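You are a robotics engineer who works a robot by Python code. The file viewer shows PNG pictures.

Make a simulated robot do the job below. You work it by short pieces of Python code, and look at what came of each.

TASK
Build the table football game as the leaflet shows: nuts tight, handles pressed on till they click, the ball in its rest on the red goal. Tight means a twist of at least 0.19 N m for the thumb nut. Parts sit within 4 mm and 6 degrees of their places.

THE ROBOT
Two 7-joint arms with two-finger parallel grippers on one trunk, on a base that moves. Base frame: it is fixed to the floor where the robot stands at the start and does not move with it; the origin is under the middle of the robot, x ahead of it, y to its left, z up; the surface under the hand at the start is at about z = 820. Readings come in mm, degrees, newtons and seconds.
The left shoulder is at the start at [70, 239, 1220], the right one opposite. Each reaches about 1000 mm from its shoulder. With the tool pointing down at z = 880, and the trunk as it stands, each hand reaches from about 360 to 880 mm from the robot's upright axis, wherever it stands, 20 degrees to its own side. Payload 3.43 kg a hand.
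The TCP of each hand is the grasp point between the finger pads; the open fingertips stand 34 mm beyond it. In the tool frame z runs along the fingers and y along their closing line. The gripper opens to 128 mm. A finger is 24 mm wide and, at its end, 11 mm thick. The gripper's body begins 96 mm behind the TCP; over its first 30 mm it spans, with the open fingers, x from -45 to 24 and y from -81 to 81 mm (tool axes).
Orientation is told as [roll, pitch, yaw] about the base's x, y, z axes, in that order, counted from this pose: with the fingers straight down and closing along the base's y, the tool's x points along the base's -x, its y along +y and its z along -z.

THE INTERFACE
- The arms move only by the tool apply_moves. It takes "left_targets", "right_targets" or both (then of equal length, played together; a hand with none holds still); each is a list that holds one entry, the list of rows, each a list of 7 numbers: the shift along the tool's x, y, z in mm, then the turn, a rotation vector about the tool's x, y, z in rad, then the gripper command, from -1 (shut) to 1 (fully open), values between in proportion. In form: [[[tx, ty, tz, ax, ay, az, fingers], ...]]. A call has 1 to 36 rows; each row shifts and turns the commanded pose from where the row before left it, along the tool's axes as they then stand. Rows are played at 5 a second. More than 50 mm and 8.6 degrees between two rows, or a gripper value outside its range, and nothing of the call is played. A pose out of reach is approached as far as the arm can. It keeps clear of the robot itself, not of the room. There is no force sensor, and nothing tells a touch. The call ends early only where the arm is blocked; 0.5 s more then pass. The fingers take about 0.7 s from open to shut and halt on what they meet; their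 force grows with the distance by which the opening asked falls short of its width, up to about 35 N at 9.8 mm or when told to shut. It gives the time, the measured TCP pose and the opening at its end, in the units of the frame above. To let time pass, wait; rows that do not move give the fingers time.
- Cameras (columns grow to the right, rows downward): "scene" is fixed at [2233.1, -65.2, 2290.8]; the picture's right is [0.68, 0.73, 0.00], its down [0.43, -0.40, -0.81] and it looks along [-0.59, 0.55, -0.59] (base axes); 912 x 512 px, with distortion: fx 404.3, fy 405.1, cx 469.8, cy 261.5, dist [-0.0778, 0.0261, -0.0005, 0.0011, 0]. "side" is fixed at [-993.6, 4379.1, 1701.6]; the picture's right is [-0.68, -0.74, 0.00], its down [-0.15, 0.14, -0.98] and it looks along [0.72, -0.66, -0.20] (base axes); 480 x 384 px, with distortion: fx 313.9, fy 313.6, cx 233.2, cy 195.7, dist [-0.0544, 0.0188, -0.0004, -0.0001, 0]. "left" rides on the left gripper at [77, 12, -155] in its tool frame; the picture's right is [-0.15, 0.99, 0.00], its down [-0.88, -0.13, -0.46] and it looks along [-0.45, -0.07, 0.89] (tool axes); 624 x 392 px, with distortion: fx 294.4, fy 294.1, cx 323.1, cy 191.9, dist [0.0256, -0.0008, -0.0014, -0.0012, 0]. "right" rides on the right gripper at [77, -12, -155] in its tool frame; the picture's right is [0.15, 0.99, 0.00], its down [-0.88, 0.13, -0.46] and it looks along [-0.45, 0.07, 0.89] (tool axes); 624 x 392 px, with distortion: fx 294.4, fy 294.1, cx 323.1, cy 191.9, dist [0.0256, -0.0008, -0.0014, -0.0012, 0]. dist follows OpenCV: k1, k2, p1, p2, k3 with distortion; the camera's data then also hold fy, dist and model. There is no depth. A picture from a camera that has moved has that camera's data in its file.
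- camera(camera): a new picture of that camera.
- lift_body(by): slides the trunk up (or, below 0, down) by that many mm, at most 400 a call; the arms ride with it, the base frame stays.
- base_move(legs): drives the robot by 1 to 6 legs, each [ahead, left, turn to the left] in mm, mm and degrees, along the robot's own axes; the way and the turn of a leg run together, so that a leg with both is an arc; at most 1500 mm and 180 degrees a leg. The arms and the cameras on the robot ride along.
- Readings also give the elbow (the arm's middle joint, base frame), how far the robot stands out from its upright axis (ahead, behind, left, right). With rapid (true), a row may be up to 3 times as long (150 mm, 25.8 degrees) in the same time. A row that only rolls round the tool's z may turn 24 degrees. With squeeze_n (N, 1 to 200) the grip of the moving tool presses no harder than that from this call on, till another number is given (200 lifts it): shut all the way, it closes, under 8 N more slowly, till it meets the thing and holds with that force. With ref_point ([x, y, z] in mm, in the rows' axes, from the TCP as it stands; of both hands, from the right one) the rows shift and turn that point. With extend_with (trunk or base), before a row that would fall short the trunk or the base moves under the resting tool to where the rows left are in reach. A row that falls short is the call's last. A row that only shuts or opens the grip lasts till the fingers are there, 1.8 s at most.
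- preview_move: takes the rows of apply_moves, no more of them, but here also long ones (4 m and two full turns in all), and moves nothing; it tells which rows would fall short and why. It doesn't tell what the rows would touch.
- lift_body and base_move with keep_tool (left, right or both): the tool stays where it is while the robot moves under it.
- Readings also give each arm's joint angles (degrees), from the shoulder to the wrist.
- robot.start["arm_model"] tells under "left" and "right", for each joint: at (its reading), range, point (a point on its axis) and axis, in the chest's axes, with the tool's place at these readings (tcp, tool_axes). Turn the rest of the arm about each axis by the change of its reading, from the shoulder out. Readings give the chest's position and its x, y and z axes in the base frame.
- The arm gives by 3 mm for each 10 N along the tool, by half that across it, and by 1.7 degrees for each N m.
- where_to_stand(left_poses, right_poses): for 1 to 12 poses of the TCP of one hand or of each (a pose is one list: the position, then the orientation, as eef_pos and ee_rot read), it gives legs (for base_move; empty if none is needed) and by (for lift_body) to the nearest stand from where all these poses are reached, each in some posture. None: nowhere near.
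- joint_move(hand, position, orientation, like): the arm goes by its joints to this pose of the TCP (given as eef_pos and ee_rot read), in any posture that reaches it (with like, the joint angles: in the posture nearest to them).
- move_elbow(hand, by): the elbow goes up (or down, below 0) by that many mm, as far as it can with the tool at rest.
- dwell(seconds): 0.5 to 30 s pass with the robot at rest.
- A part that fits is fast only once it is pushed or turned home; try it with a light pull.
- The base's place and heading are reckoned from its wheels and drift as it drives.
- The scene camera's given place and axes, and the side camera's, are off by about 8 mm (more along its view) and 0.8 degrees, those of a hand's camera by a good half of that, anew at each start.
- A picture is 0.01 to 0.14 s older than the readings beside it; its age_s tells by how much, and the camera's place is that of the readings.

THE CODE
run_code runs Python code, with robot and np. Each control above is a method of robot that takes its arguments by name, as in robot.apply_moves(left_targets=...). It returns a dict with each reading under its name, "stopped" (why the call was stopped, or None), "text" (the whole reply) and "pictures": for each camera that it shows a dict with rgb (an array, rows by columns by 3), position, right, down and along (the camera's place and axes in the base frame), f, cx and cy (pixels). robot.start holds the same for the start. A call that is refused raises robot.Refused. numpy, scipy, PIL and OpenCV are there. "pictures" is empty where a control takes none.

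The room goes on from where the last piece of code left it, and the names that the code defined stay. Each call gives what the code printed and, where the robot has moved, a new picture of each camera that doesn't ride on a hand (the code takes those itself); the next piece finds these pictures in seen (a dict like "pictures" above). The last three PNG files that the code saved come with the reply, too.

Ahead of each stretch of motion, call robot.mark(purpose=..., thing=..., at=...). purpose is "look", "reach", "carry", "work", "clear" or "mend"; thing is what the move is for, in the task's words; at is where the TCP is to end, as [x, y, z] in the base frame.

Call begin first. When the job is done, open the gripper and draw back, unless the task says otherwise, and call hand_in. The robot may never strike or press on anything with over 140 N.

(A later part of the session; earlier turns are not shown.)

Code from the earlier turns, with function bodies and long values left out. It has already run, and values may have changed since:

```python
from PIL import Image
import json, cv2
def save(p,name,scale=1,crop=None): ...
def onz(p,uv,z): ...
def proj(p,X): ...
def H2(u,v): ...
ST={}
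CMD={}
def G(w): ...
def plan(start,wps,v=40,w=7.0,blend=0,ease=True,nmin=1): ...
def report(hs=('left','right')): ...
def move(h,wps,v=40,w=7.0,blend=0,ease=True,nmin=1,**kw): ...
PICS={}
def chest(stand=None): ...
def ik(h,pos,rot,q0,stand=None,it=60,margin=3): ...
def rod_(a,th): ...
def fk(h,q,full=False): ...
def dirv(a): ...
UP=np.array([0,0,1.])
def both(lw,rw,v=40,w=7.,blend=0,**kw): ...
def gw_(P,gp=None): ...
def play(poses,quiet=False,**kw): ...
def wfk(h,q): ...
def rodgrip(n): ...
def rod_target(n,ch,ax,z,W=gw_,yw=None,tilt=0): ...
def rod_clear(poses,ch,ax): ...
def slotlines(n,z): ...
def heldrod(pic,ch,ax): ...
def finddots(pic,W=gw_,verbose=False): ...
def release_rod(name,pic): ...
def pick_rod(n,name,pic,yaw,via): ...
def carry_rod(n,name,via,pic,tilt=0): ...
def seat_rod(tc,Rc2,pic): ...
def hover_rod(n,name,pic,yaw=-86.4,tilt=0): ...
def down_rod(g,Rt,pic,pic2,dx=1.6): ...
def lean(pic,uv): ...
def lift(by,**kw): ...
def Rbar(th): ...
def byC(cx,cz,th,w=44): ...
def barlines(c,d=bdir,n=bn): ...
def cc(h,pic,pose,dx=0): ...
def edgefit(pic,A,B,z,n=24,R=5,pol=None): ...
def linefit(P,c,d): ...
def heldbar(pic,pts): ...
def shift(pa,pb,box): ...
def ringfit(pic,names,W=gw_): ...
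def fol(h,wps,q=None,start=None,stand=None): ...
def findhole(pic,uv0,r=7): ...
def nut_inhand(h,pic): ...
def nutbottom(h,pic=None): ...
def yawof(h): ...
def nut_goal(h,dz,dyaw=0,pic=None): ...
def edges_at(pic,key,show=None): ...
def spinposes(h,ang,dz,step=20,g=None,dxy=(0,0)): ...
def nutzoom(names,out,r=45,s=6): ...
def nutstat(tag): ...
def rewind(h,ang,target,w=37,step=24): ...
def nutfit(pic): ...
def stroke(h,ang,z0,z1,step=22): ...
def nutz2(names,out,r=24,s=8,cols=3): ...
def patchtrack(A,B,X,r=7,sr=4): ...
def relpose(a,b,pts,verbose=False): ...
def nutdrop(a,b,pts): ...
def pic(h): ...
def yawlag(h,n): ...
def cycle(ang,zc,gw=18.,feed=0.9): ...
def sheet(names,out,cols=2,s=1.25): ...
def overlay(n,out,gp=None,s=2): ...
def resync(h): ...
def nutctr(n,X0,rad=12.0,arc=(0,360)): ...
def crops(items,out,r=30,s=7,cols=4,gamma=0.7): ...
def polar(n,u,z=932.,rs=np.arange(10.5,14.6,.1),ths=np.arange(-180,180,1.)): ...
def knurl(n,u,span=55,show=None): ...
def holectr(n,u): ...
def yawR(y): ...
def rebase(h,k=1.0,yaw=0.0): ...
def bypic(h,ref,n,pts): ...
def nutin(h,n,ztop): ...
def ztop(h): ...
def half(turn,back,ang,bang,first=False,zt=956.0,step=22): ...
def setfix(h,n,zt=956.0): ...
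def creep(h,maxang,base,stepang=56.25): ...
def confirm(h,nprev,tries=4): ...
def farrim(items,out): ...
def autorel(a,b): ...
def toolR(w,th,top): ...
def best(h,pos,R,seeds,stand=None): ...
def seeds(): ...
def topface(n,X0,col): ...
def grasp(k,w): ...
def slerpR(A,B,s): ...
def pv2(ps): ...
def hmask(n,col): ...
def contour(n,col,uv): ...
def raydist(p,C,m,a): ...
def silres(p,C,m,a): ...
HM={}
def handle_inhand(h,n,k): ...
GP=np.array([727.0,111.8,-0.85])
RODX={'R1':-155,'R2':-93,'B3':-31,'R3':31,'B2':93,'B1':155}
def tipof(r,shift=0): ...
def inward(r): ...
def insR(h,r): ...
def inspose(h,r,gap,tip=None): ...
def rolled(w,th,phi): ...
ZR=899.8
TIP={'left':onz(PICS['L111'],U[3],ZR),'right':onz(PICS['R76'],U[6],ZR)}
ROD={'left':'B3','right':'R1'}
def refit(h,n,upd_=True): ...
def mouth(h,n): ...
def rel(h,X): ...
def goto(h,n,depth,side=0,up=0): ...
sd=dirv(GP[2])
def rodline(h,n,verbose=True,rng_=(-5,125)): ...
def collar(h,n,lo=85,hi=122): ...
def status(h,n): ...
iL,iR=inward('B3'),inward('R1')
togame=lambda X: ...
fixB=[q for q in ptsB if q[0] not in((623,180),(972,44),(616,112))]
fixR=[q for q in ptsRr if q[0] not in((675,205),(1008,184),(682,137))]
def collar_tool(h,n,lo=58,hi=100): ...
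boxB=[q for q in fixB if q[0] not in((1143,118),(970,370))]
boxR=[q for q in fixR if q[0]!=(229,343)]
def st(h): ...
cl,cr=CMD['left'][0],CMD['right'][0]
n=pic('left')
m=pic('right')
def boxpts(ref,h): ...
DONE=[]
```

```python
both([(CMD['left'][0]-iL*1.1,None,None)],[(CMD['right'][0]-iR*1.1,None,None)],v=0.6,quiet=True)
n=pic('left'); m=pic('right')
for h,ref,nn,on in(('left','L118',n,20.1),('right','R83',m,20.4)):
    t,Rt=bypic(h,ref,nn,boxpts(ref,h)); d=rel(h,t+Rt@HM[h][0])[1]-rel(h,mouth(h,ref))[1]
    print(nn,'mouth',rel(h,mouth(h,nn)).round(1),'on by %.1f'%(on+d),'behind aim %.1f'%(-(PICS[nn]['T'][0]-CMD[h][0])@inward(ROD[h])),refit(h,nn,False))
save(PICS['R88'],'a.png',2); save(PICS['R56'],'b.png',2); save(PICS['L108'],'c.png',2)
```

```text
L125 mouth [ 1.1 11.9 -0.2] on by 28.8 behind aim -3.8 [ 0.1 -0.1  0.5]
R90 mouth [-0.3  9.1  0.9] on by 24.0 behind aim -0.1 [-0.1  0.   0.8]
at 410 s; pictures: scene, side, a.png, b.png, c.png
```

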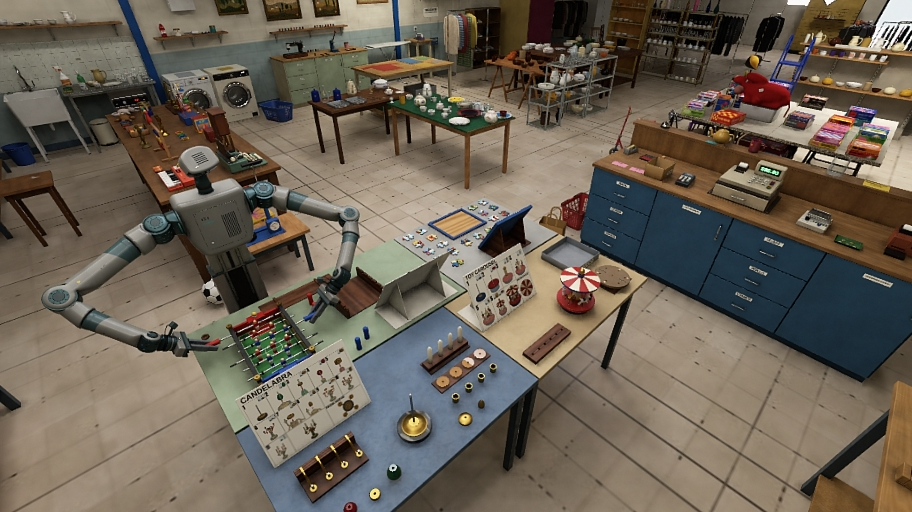

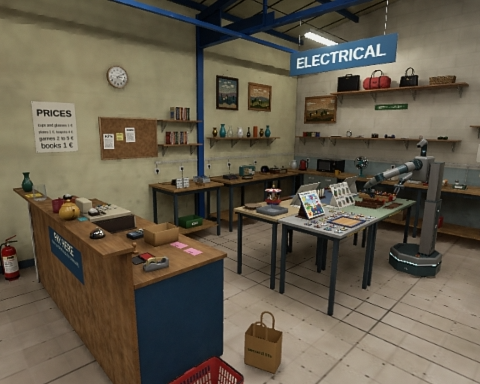

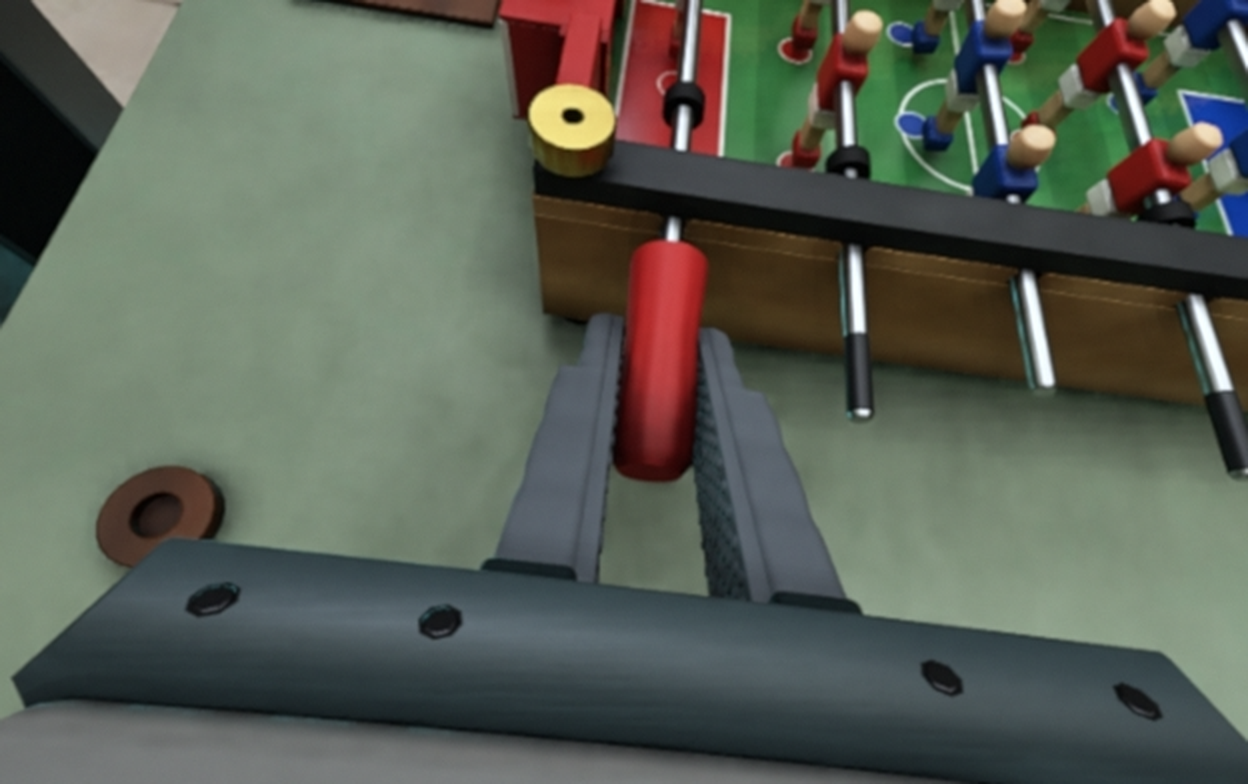

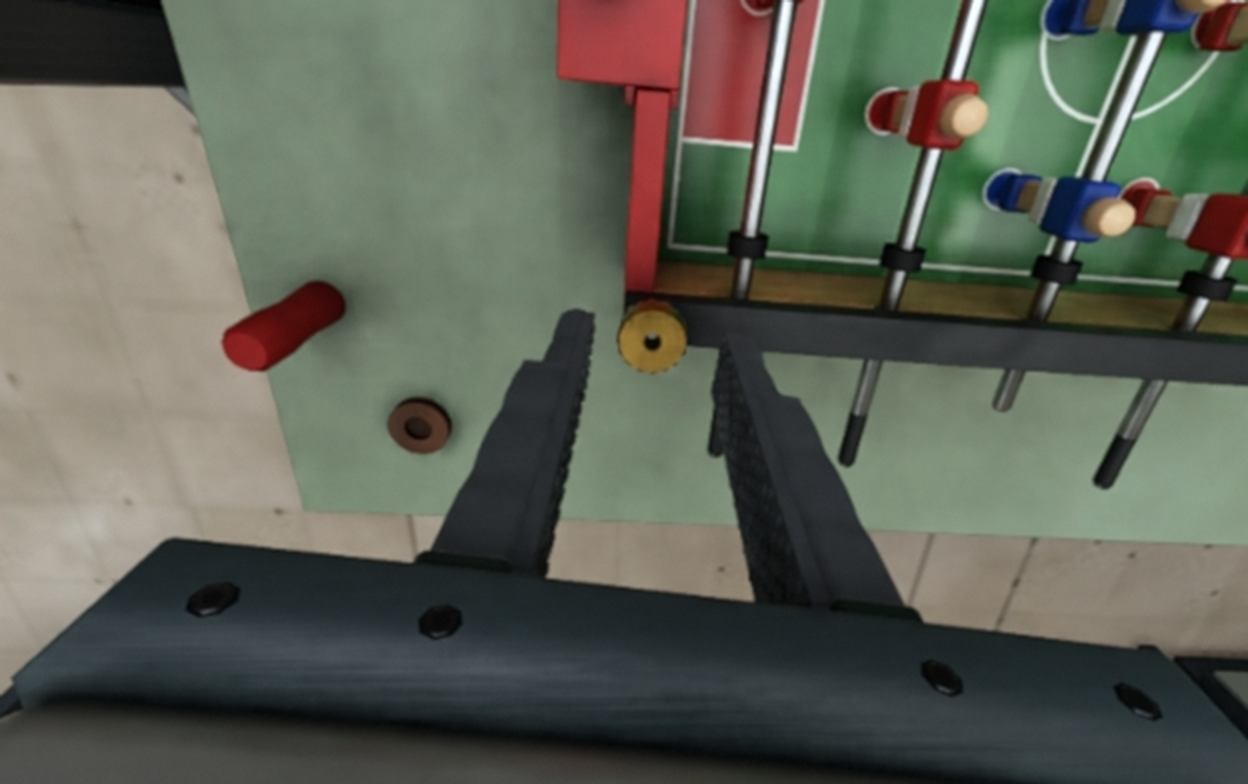

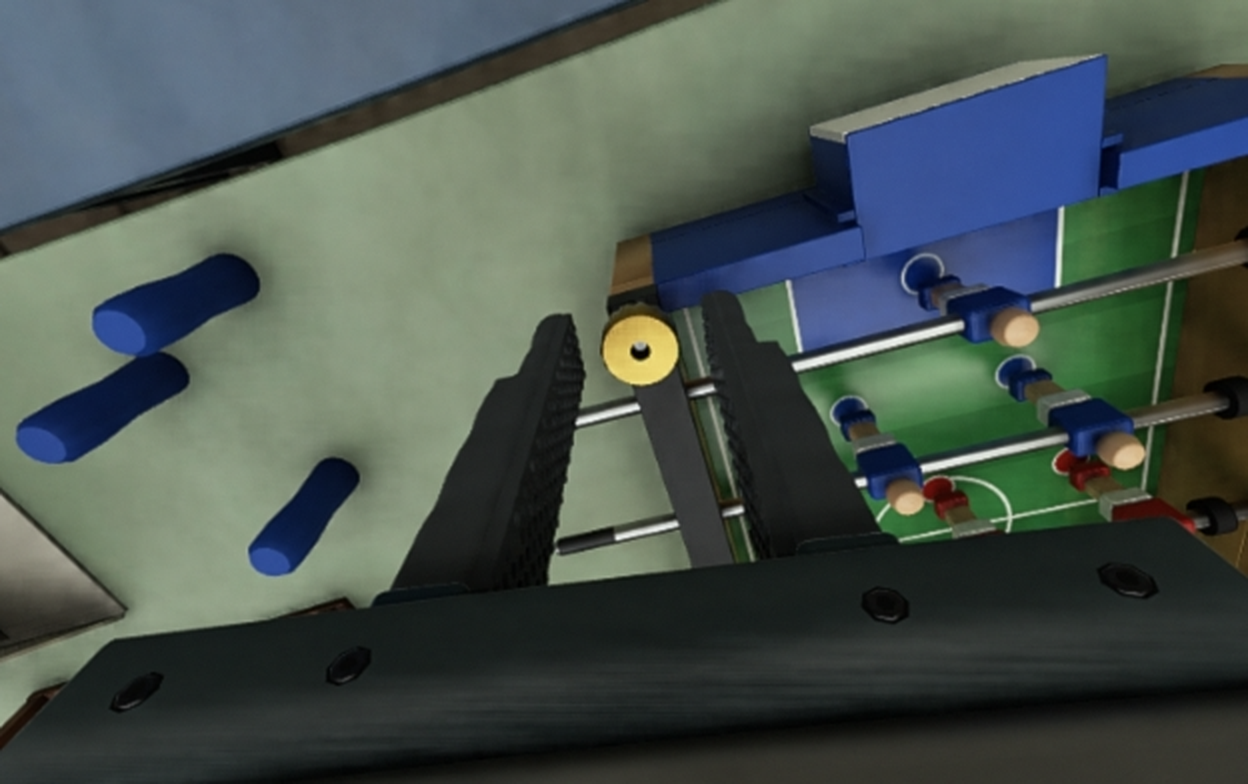

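```python
robot.mark(purpose='mend',thing='red handle freed by the pull',at=(CMD['right'][0]-iR*27).tolist())
cl,cr=CMD['left'][0],CMD['right'][0]
pl_=plan(CMD['left'],[(cl+iL*8,None,None)],3,8); pr_=plan(CMD['right'],[(cr-iR*33-UP*0.2,None,None,8),(cr-iR*26.5-UP*0.2,None,None,3)],8,8)
play({'left':pl_,'right':pr_})
m=pic('right'); t,Rt=bypic('right','R76',m,boxR); print(m,rel('right',mouth('right',m)).round(1),'vs box',rel('right',t+Rt@HM['right'][0]).round(1),refit('right',m,False)); rodline('right',m)
crops([(m,proj(PICS[m],TIP['right']-iR*10))],'a.png',r=50,s=6,gamma=.8)
```

```text
left pos [698.8 334.1 897.9] rot [ 0.1 50.3 89.1] w 23.0 | meas-cmd [ 0.2  1.  -0.7] [ 0.1  0.1 -0.1] J [ 60.  51. -92.  93. 125. -40.  99.]
right pos [ 567.1 -141.9  901.4] rot [  0.4  49.8 -90.8] w 23.2 | meas-cmd [-1.5  0.4  0.4] [ 0.1 -0.3 -0.2] J [  58.   73. -100.  107.  134.  -36.   82.]
t 412.8 stopped None chest [149.1, 160.7, 1346.2]
R91 [  0.  -17.3   1.8] vs box [ -0.7 -16.8   1.7] [-0.1 -0.1  0.6]
R91 edges [(13.0, '+'), (54.0, '-'), (96.0, '+'), (107.1, '-')] mouth [  0.  -17.3   1.8]
at 413 s; pictures: scene, side, a.png
```

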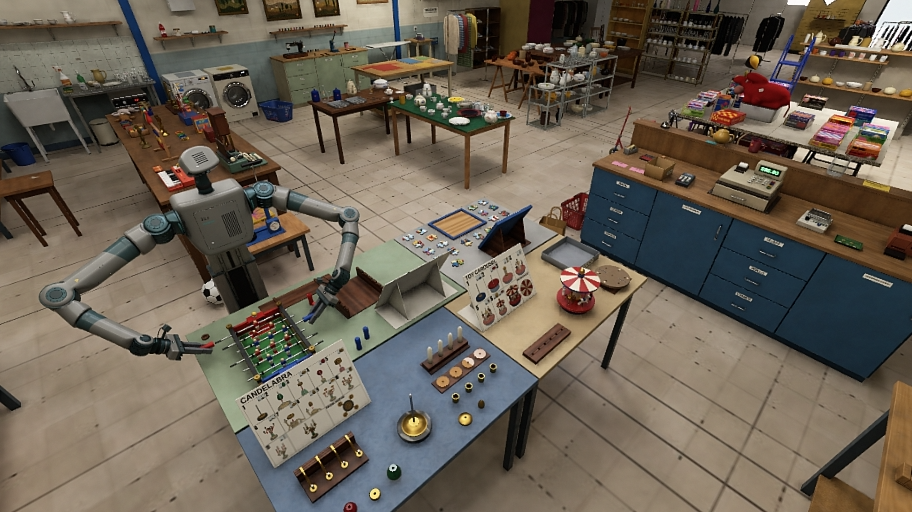

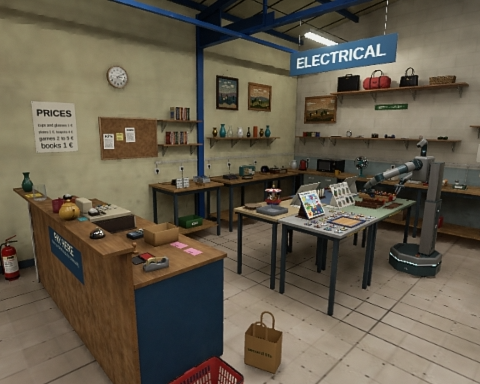

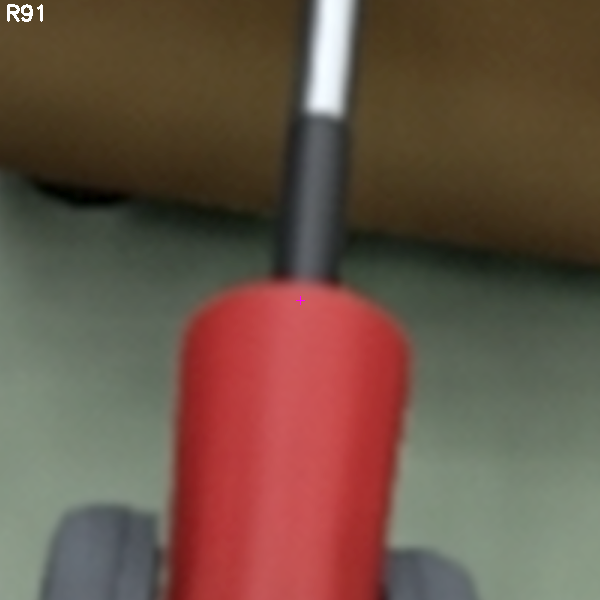

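```python
robot.mark(purpose='work',thing='red handle',at=(CMD['right'][0]+iR*64).tolist())
cl,cr=CMD['left'][0],CMD['right'][0]+sd*0.3-UP*0.2
aimL=rel('left',CMD['left'][0]+CMD['left'][1]@HM['left'][0])[1]; aimR=rel('right',CMD['right'][0]+CMD['right'][1]@HM['right'][0])[1]; print(aimL,aimR)
both([(cl+iL*(43.0-aimL),None,None,4)],[(cr+iR*8,None,None,3),(cr+iR*(38-aimR),None,None),(cr+iR*(44.0-aimR),None,None,3)],v=8,quiet=True)
n=st('left'); m=st('right')
both([(CMD['left'][0]+iL*6,None,None)],[(CMD['right'][0]+iR*7.5,None,None)],v=2,quiet=True)
n=st('left'); m=st('right')
save(PICS[m],'a.png',2); save(PICS[n],'b.png',2)
```

```text
16.06857424117297 -17.488598529518345
L126 mouth [ 0.  42.1 -0.4] slip 0.2 on by 27.86 behind aim 0.9 up -0.0
R92 mouth [ 2.  44.8  0.6] slip -0.1 on by 27.20 behind aim -0.8 up -0.5
L127 mouth [ 1.  44.9 -0.2] slip 0.3 on by 27.76 behind aim 4.1 up 0.3
R93 mouth [ 1.1 46.2  0.6] slip -0.1 on by 28.58 behind aim 5.3 up -0.5
at 417 s; pictures: scene, side, a.png, b.png
```

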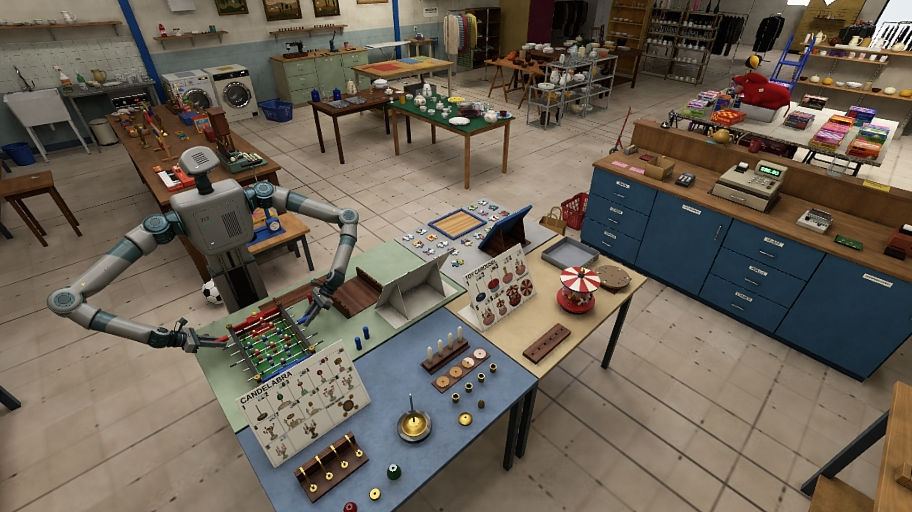

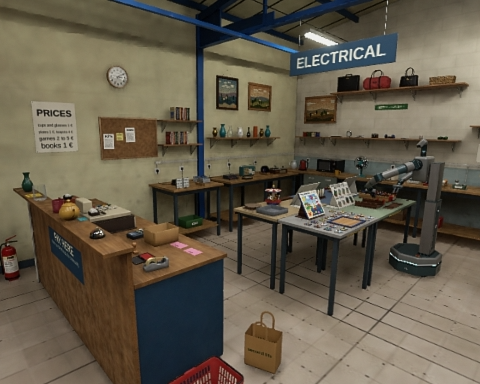

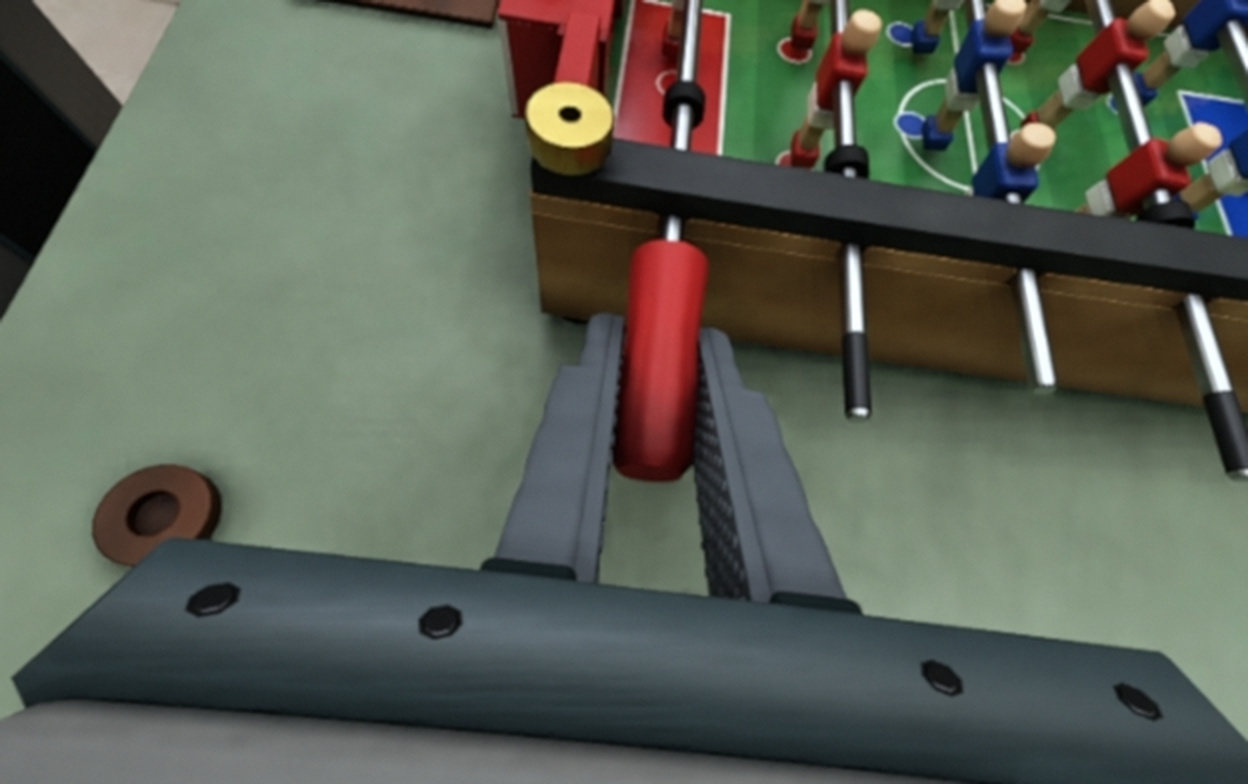

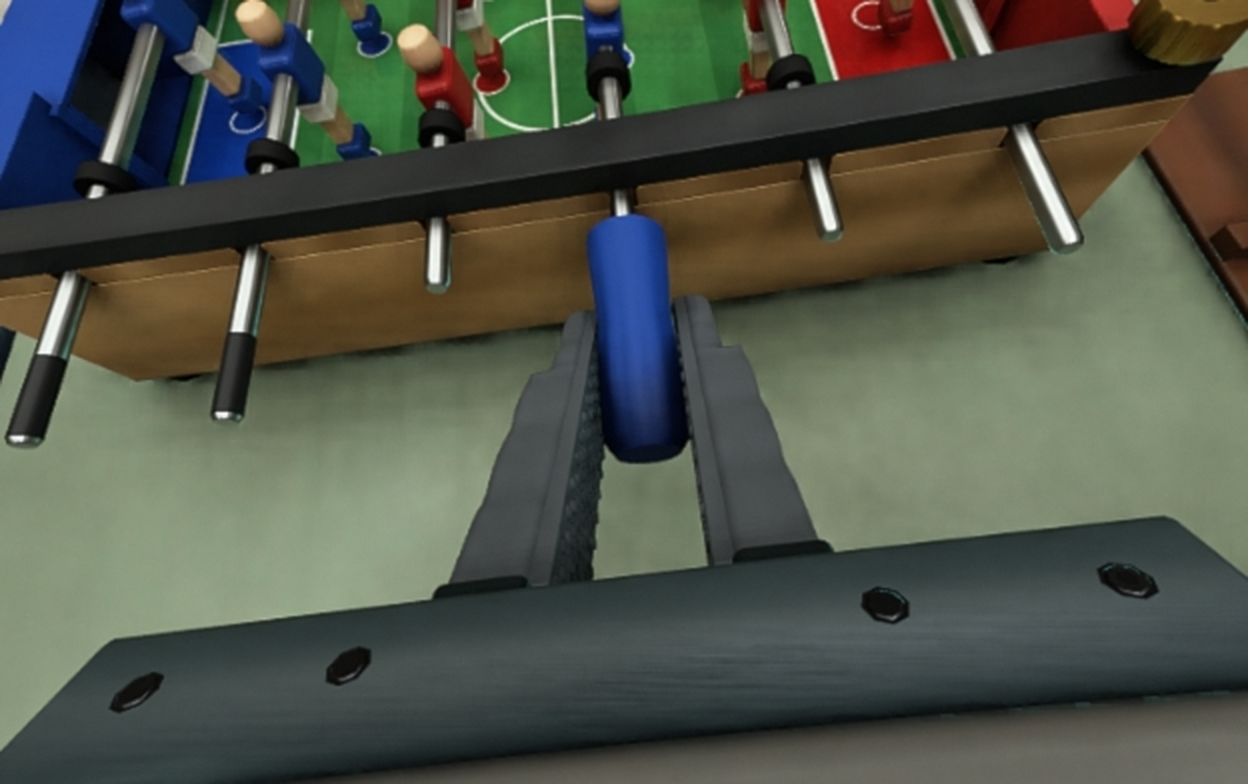

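```python
it=[('R93',np.array(H2(675,42),float)),('R93',np.array(H2(800,42),float)),('R93',np.array(H2(935,132),float)),('L127',np.array(H2(897,18),float)),('L127',np.array(H2(603,30),float)),('L127',np.array(H2(247,100),float))]
def manlines(n,rod,y,lean=0):
    x=RODX[rod]; c=np.array([x-1.2,y,ZR]); s,co=np.sin(np.radians(lean)),np.cos(np.radians(lean))
    return [proj(PICS[n],gw_(c+np.array([s,0,co])*k)) for k in(-48,-38,0,33)]
def cropsL(items,out,r=25,s=10,cols=3,gamma=.75):
    ims=[]
    for n,u,lines in items:
        Mx=np.array([[s,0,r*s-s*u[0]],[0,s,r*s-s*u[1]]],float); im=cv2.warpAffine(PICS[n]['rgb'],Mx,(2*r*s,2*r*s),flags=cv2.INTER_LANCZOS4)
        im=(255*(im/255.)**gamma).astype(np.uint8); cv2.putText(im,n,(5,20),0,0.7,(255,255,255),2)
        for L,col in lines:
            P=[tuple(int(round(v)) for v in (np.array(q)-u)*s+r*s) for q in L]
            for a_,b_ in zip(P,P[1:]): cv2.line(im,a_,b_,col,1)
            for q in P: cv2.circle(im,q,3,col,1)
        ims.append(im)
    while len(ims)%cols: ims.append(ims[0]*0)
    Image.fromarray(np.vstack([np.hstack(ims[i:i+cols]) for i in range(0,len(ims),cols)])).save(out)
spec=[('R1',16),('R2',40),('B3',-16),('R1',16),('B3',52),('B1',0)]
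cropsL([(n_,u,[(manlines(n_,r_,y,0),(255,255,0)),(manlines(n_,r_,y,10),(0,255,255)),(manlines(n_,r_,y,-10),(255,0,255))]) for (n_,u),(r_,y) in zip(it,spec)],'a.png')
```

```text
at 417 s; pictures: a.png
```

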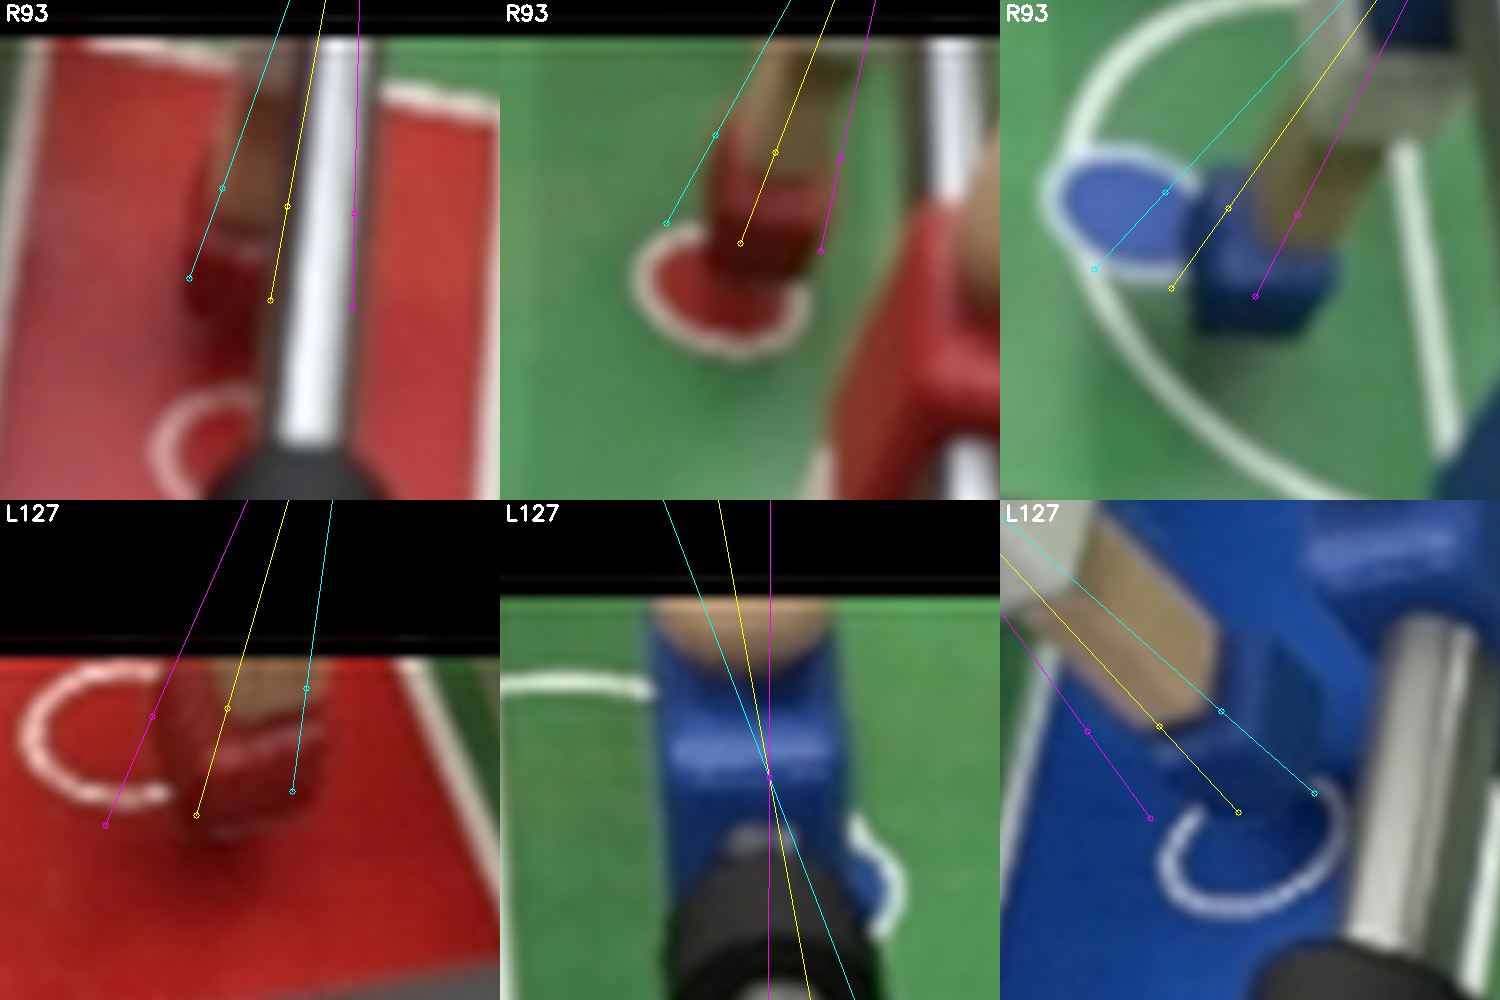

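```python
def aim(h): return rel(h,CMD[h][0]+CMD[h][1]@HM[h][0])[1]
def slide_turn(h,to,deg):
    p0,R0,_=CMD[h]; m=p0+R0@HM[h][0]; m1=m+inward(ROD[h])*(to-aim(h)); R1=rod_(dirv(GP[2]+90),np.radians(deg))@R0
    return (m1-R1@HM[h][0],R1,None)
robot.mark(purpose='work',thing='handles (one blue, one red)',at=slide_turn('left',27,6)[0].tolist())
both([slide_turn('left',27.0,6)],[slide_turn('right',27.8,-4)],v=3.5)
n=st('left'); m=st('right'); save(PICS[m],'a.png',2); save(PICS[n],'b.png',2)
```

```text
left pos [699.1 321.5 898.9] rot [ 9.2 49.8 95.9] w 23.0 | meas-cmd [ 0.7 -0.6  0.3] [ 0.2 -0.1 -0.3] J [ 62.  49. -93.  91. 127. -44. 103.]
right pos [568.8 -96.7 900. ] rot [  6.   49.7 -86.2] w 23.2 | meas-cmd [-0.8  0.3 -0.8] [0.2 0.1 0.2] J [  60.   71. -104.  112.  127.  -28.   88.]
t 419.5 stopped None chest [150.2, 159.2, 1343.5]
L128 mouth [ 0.5 28.3 -0.1] slip 0.1 on by 11.58 behind aim -1.3 up 0.4
R94 mouth [ 0.5 28.1  0. ] slip 0.0 on by 29.34 behind aim -0.3 up -1.2
at 420 s; pictures: scene, side, a.png, b.png
```

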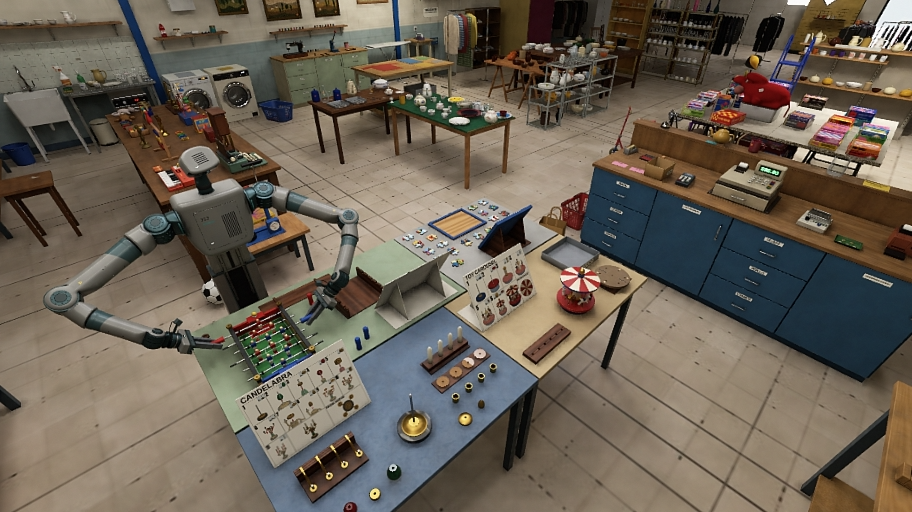

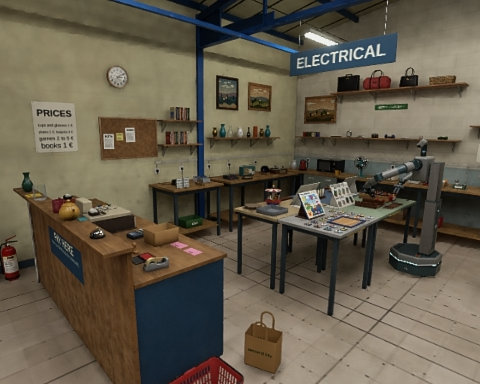

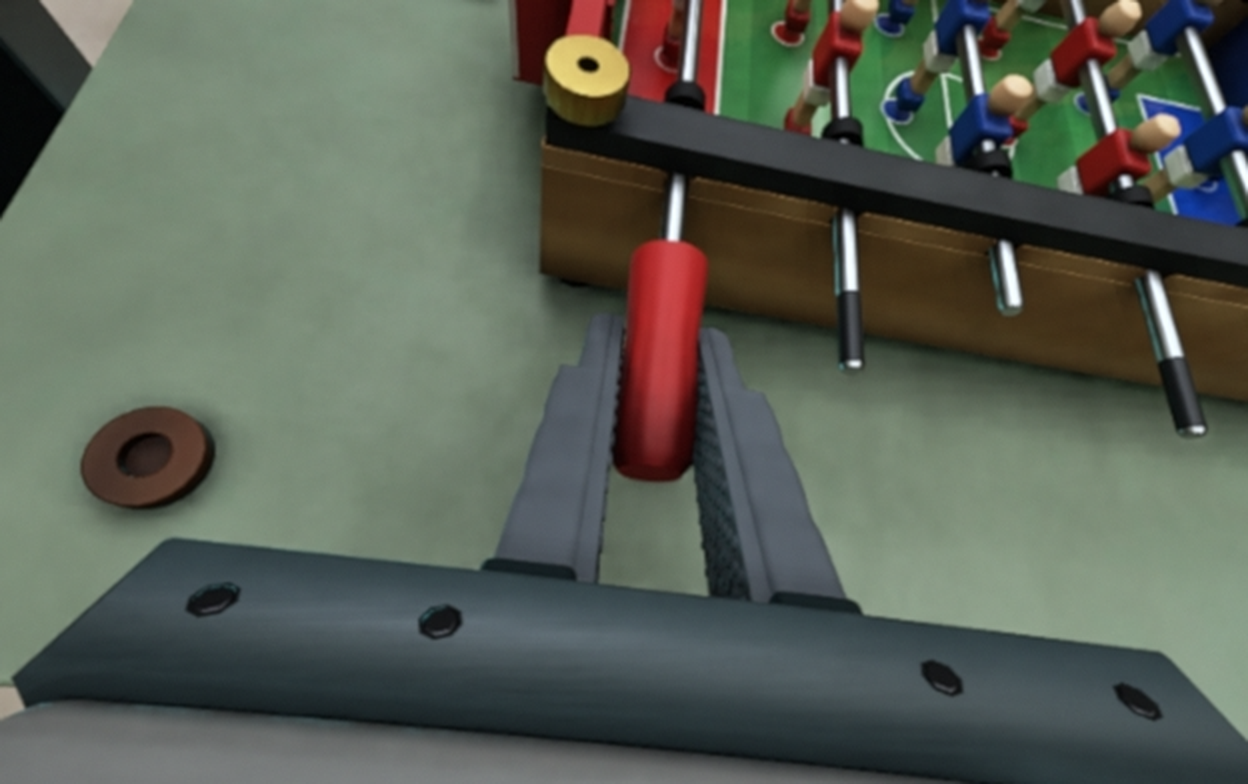

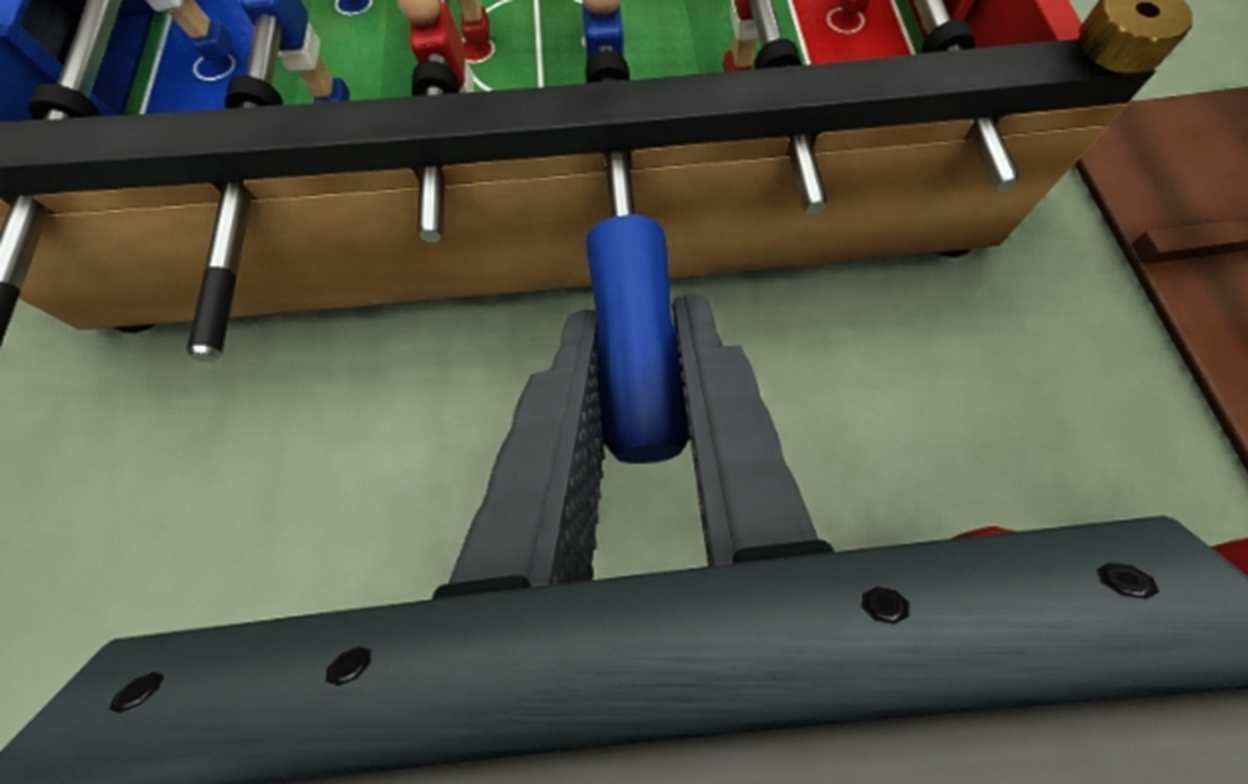

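```python
print('R1 short end',togame(onz(PICS['L128'],np.array(H2(1005,183),float),ZR)).round(1),'(centred 154.3)')
print('B3 short end',togame(onz(PICS['R94'],np.array(H2(1010,310),float),ZR)).round(1),'(centred -155.9)')
it=[('R94',np.array(H2(672,42),float)),('R94',np.array(H2(792,20),float)),('R94',np.array(H2(903,98),float)),('L128',np.array(H2(848,10),float)),('R94',np.array(H2(1000,110),float)),('R94',np.array(H2(1140,140),float))]
spec=[('R1',-2),('R2',40),('B3',0),('R1',-2),('B3',-68),('R3',-68)]
cropsL([(n_,u,[(manlines(n_,r_,y,0),(255,255,0)),(manlines(n_,r_,y,10),(0,255,255)),(manlines(n_,r_,y,-10),(255,0,255))]) for (n_,u),(r_,y) in zip(it,spec)],'a.png')
```

```text
R1 short end [-156.3  152.4  899.8] (centred 154.3)
B3 short end [ -32.9 -156.2  899.8] (centred -155.9)
at 420 s; pictures: a.png
```

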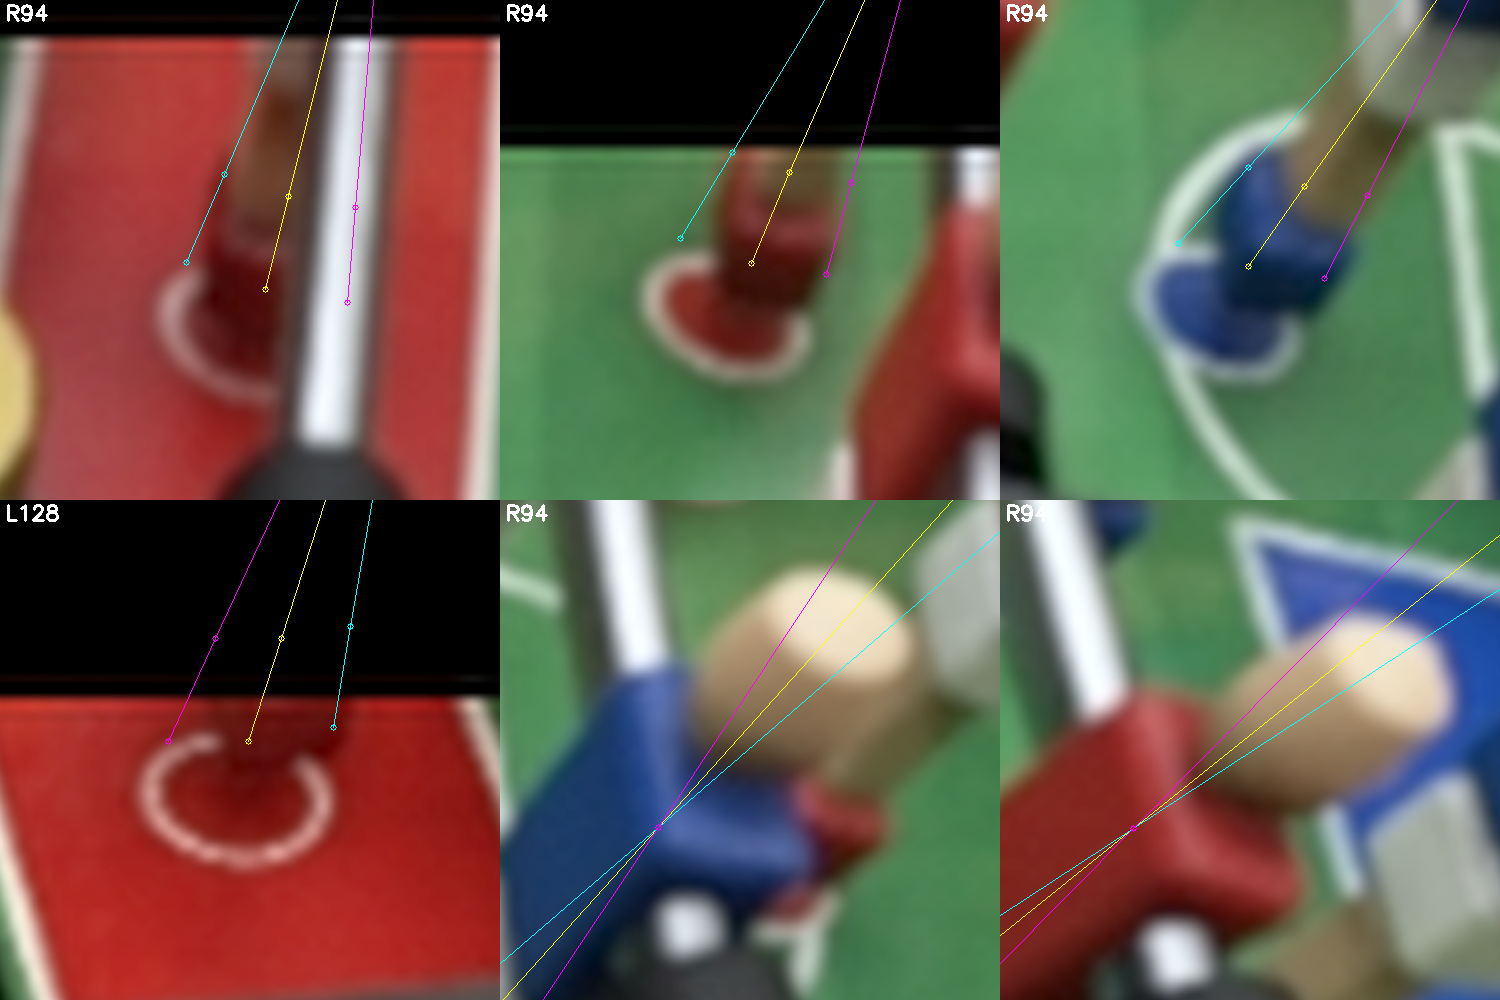

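```python
def armcheck(h,poses,q=None):
    """lowest clearance of elbow-to-wrist line over the game's top (z 936) along a path"""
    q=np.array(ST[h+'_joint angles']) if q is None else q; worst=(1e9,None); c,Rc=chest(None); E=[]; emax=0
    for p,Rm,_ in poses:
        q,e,el=ik(h,p,Rm,q,None,30,margin=1); emax=max(emax,e); pts=fk(h,q,True)[3]; W=[Rc@x+c for x in pts]; E.append([W[1],W[3],W[4],W[5],W[6],p-Rm[:,2]*100,p+Rm@[77,0,-155]])
        for s in np.linspace(0,1,12):
            X=W[4]*(1-s)+W[5]*s if s>0 else W[3]; g=togame(X); d=np.linalg.norm(np.r_[np.maximum(np.abs(g[:2])-[240,135],0),max(X[2]-936,0)])
            if d<worst[0]: worst=(d,X.round(0),p.round(0))
    print(h,'forearm axis to game min %.0f'%worst[0],worst[1:],'ik err %.1f'%emax,'end J',q.round(0),'elbow',el.round(0)); return q,np.array(E)
def armgap(EA,EB):
    def pts(e): return np.vstack([np.linspace(e[i],e[i+1],8) for i in range(5)]+[e[6][None]])
    n=max(len(EA),len(EB)); d=[]
    for k in range(n):
        A,B=pts(EA[min(k,len(EA)-1)]),pts(EB[min(k,len(EB)-1)]); d.append(np.linalg.norm(A[:,None]-B[None],axis=2).min())
    print('arms apart',np.round(d).astype(int).tolist())
def wayL(k,w):
    p0,R0,_=CMD['left']; g,Rg=grasp(k,w)
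    return [(p0-R0[:,2]*55,None,G(44),20),(p0*.55+g*.45+[-20,20,105],rolled(115,46,-115),None),(g-Rg[:,2]*120+[-10,0,5],rolled(w-15,42,-40),None),(g-80*Rg[:,2],Rg,None),(g,Rg,None,18)]
def wayR(k,w):
    p0,R0,_=CMD['right']; g,Rg=grasp(k,w)
    return [(p0-R0[:,2]*55,None,G(44),20),([565,-70,1025],rolled(-95,42,130),None),([545,110,1040],rolled(-105,36,70),None),(g-Rg[:,2]*150+[0,0,20],rolled(w,38,15),None),(g-80*Rg[:,2],Rg,None),(g,Rg,None,18)]
lw=wayL('e',160); rw=wayR('c',-110)
fol('left',lw); fol('right',rw)
pr_=plan(CMD['right'],rw,36,12,25); pl_=plan(CMD['left'],lw,30,12,20)
_,EA=armcheck('left',pl_); _,EB=armcheck('right',pr_); armgap(EA,EB); pv2({'left':pl_,'right':pr_})
```

```text
[703. 364. 933.] [ 9. 50. 96.] J [ 64.  54. -92.  91. 130. -50. 101.] err 0.0 elbow [ 467.  722. 1220.]
   [783. 416. 990.] [-43.  18.  43.] J [ 67.  60. -87.  97. 108. -36.  70.] err 0.0 elbow [ 441.  750. 1250.]
   [847. 514. 965.] [-30. -31.  13.] J [ 68.  61. -91.  92.  80. -29.  38.] err 0.0 elbow [ 438.  754. 1257.]
   [882. 505. 929.] [  0. -40. -20.] J [ 69.  54. -95.  89.  55. -32.  34.] err 0.0 elbow [ 476.  723. 1242.]
   [930. 487. 868.] [  0. -40. -20.] J [ 66.  44. -97.  72.  61. -25.  27.] err 0.1 elbow [ 519.  669. 1208.]
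   [ 566. -139.  936.] [  6.  50. -86.] J [  63.   76. -102.  113.  130.  -35.   86.] err 0.0 elbow [ 330. -491. 1276.]
   [ 565.  -70. 1025.] [ 35.  25. -37.] J [  76.   74. -100.  130.   99.  -39.   87.] err 0.0 elbow [ 358. -486. 1300.]
   [ 545.  110. 1040.] [ 34. -12.   1.] J [  78.   44. -100.  143.   52.  -54.  101.] err 0.0 elbow [ 536. -359. 1266.]
   [ 492.  301. 1003.] [ 11. -36.  51.] J [  77.    8. -110.  134.   31.  -67.   84.] err 0.0 elbow [ 632. -111. 1239.]
   [507. 343. 929.] [ -0. -40.  70.] J [  74.    3. -118.  122.   21.  -58.   73.] err 0.0 elbow [ 625.  -74. 1210.]
   [525. 392. 868.] [ -0. -40.  70.] J [  69.   -2. -120.  107.   20.  -51.   71.] err 0.2 elbow [ 608.  -35. 1173.]
left forearm axis to game min 286 (array([ 717.,  509., 1053.]), array([699., 327., 903.])) ik err 0.2 end J [ 66.  44. -97.  72.  61. -24.  27.] elbow [ 519.  669. 1208.]
right forearm axis to game min 114 (array([ 473.,  249., 1049.]), array([525., 392., 868.])) ik err 0.3 end J [  69.   -3. -120.  107.   20.  -51.   71.] elbow [ 608.  -34. 1175.]
arms apart [479, 479, 479, 479, 479, 479, 479, 479, 479, 479, 479, 479, 474, 458, 444, 419, 391, 368, 361, 366, 369, 371, 372, 361, 352, 349]
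26 every row is in reach
at 420 s; pictures: scene, side
```

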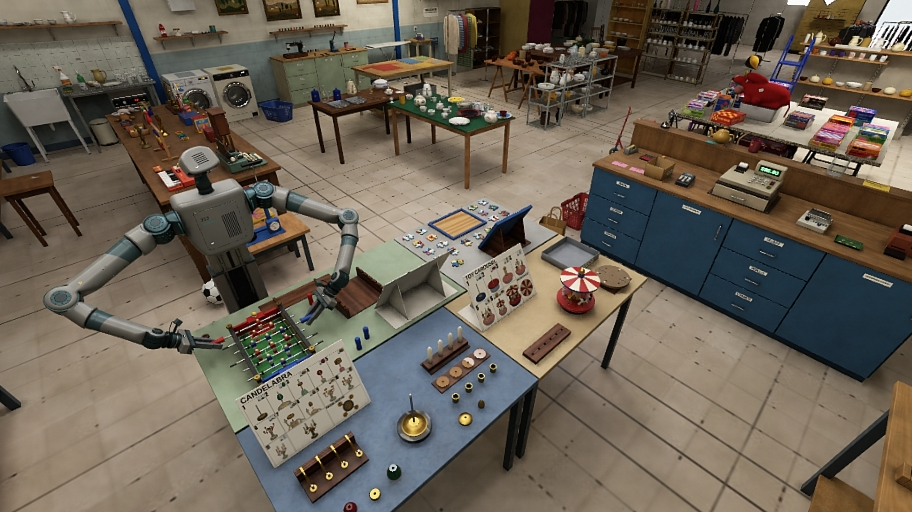

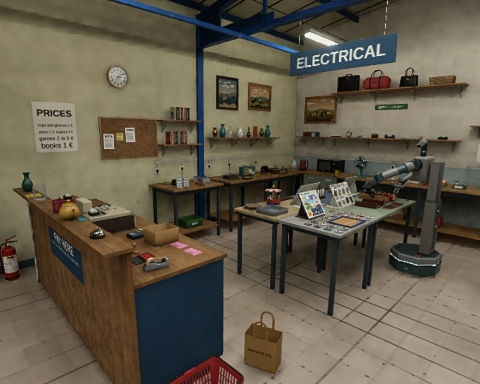

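```python
BODY=np.array([[x,y,z] for x in(-50,30) for y in(-81,0,81) for z in(-96,-130,-160)]+[[77+dx,dy,-155+dz] for dx in(-20,20) for dy in(-40,40) for dz in(-25,20)]+[[x,y,34] for x in(-12,12) for y in(-34,34)],float)
def sweep(h,poses):
    P=np.vstack([p+BODY@Rm.T for p,Rm,_ in poses]); g=togame(P)
    a=P[P[:,0]>760]; print(h,'max y near leaflet',a[:,1].max().round(0) if len(a) else None,
      '| lowest over game',(P[(abs(g[:,0])<240)&(abs(g[:,1])<135)][:,2].min().round(0) if ((abs(g[:,0])<240)&(abs(g[:,1])<135)).any() else None),
      '| lowest over rack',(P[(P[:,1]>440)&(P[:,0]<790)&(P[:,0]>480)][:,2].min().round(0) if ((P[:,1]>440)&(P[:,0]<790)&(P[:,0]>480)).any() else None),'| max x',P[:,0].max().round(0))
def wayL(k,w):
    p0,R0,_=CMD['left']; g,Rg=grasp(k,w)
    return [(p0-R0[:,2]*55,None,G(44),20),(p0*.6+g*.4+[-30,0,105],rolled(125,44,-115),None),(g-Rg[:,2]*125+[-10,-25,5],rolled(w-8,41,-35),None),(g-80*Rg[:,2],Rg,None),(g,Rg,None,18)]
def wayR(k,w):
    p0,R0,_=CMD['right']; g,Rg=grasp(k,w)
    return [(p0-R0[:,2]*55,None,G(44),20),([p0[0]*.5+295,-70,1020],rolled(-95,42,130),None),([590,110,1030],rolled(-107,37,70),None),(g-Rg[:,2]*150+[10,0,20],rolled(w,38,15),None),(g-80*Rg[:,2],Rg,None),(g,Rg,None,18)]
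move('right',[(CMD['right'][0]+iR*2.6,None,None)],v=1.5); DONE+=['R1','B3']
robot.mark(purpose='clear',thing='handles (one blue, one red)',at=(CMD['left'][0]-CMD['left'][1][:,2]*55).tolist())
play({h:[[CMD[h][0],CMD[h][1],G(44)]] for h in('left','right')},quiet=True)
n=pic('left'); m=pic('right'); sheet([n,m],'c.png')
for h in('left','right'): rebase(h,0.6)
lw=wayL('e',172); rw=wayR('c',-118)
pr_=plan(CMD['right'],rw,36,12,25); pl_=plan(CMD['left'],lw,30,12,20,nmin=len(pr_)-4)
_,EA=armcheck('left',pl_); _,EB=armcheck('right',pr_); armgap(EA,EB); sweep('left',pl_); sweep('right',pr_); ok=pv2({'left':pl_,'right':pr_})
```

```text
right pos [568.1 -92.8 899.7] rot [  6.   49.7 -86.4] w 23.2 | meas-cmd [-1.5  1.6 -1.1] [ 0.2  0.1 -0. ] J [  60.   70. -104.  112.  127.  -28.   88.]
t 420.5 stopped None chest [150.4, 159.2, 1343.5]
left forearm axis to game min 285 (array([ 718.,  508., 1050.]), array([699., 326., 901.])) ik err 0.3 end J [  76.   40. -115.   76.   39.  -26.   69.] elbow [ 547.  653. 1247.]
right forearm axis to game min 118 (array([ 454.,  258., 1049.]), array([525., 392., 868.])) ik err 0.3 end J [  68.   -4. -121.  108.   17.  -58.   80.] elbow [ 604.  -20. 1169.]
arms apart [479, 479, 479, 479, 479, 479, 479, 479, 479, 467, 440, 418, 405, 400, 402, 406, 385, 353, 341, 347, 353, 355, 353, 342, 332, 328]
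left max y near leaflet 594.0 | lowest over game None | lowest over rack 909.0 | max x 965.0
right max y near leaflet None | lowest over game 952.0 | lowest over rack None | max x 666.0
26 every row is in reach
at 421 s; pictures: scene, side, c.png
```

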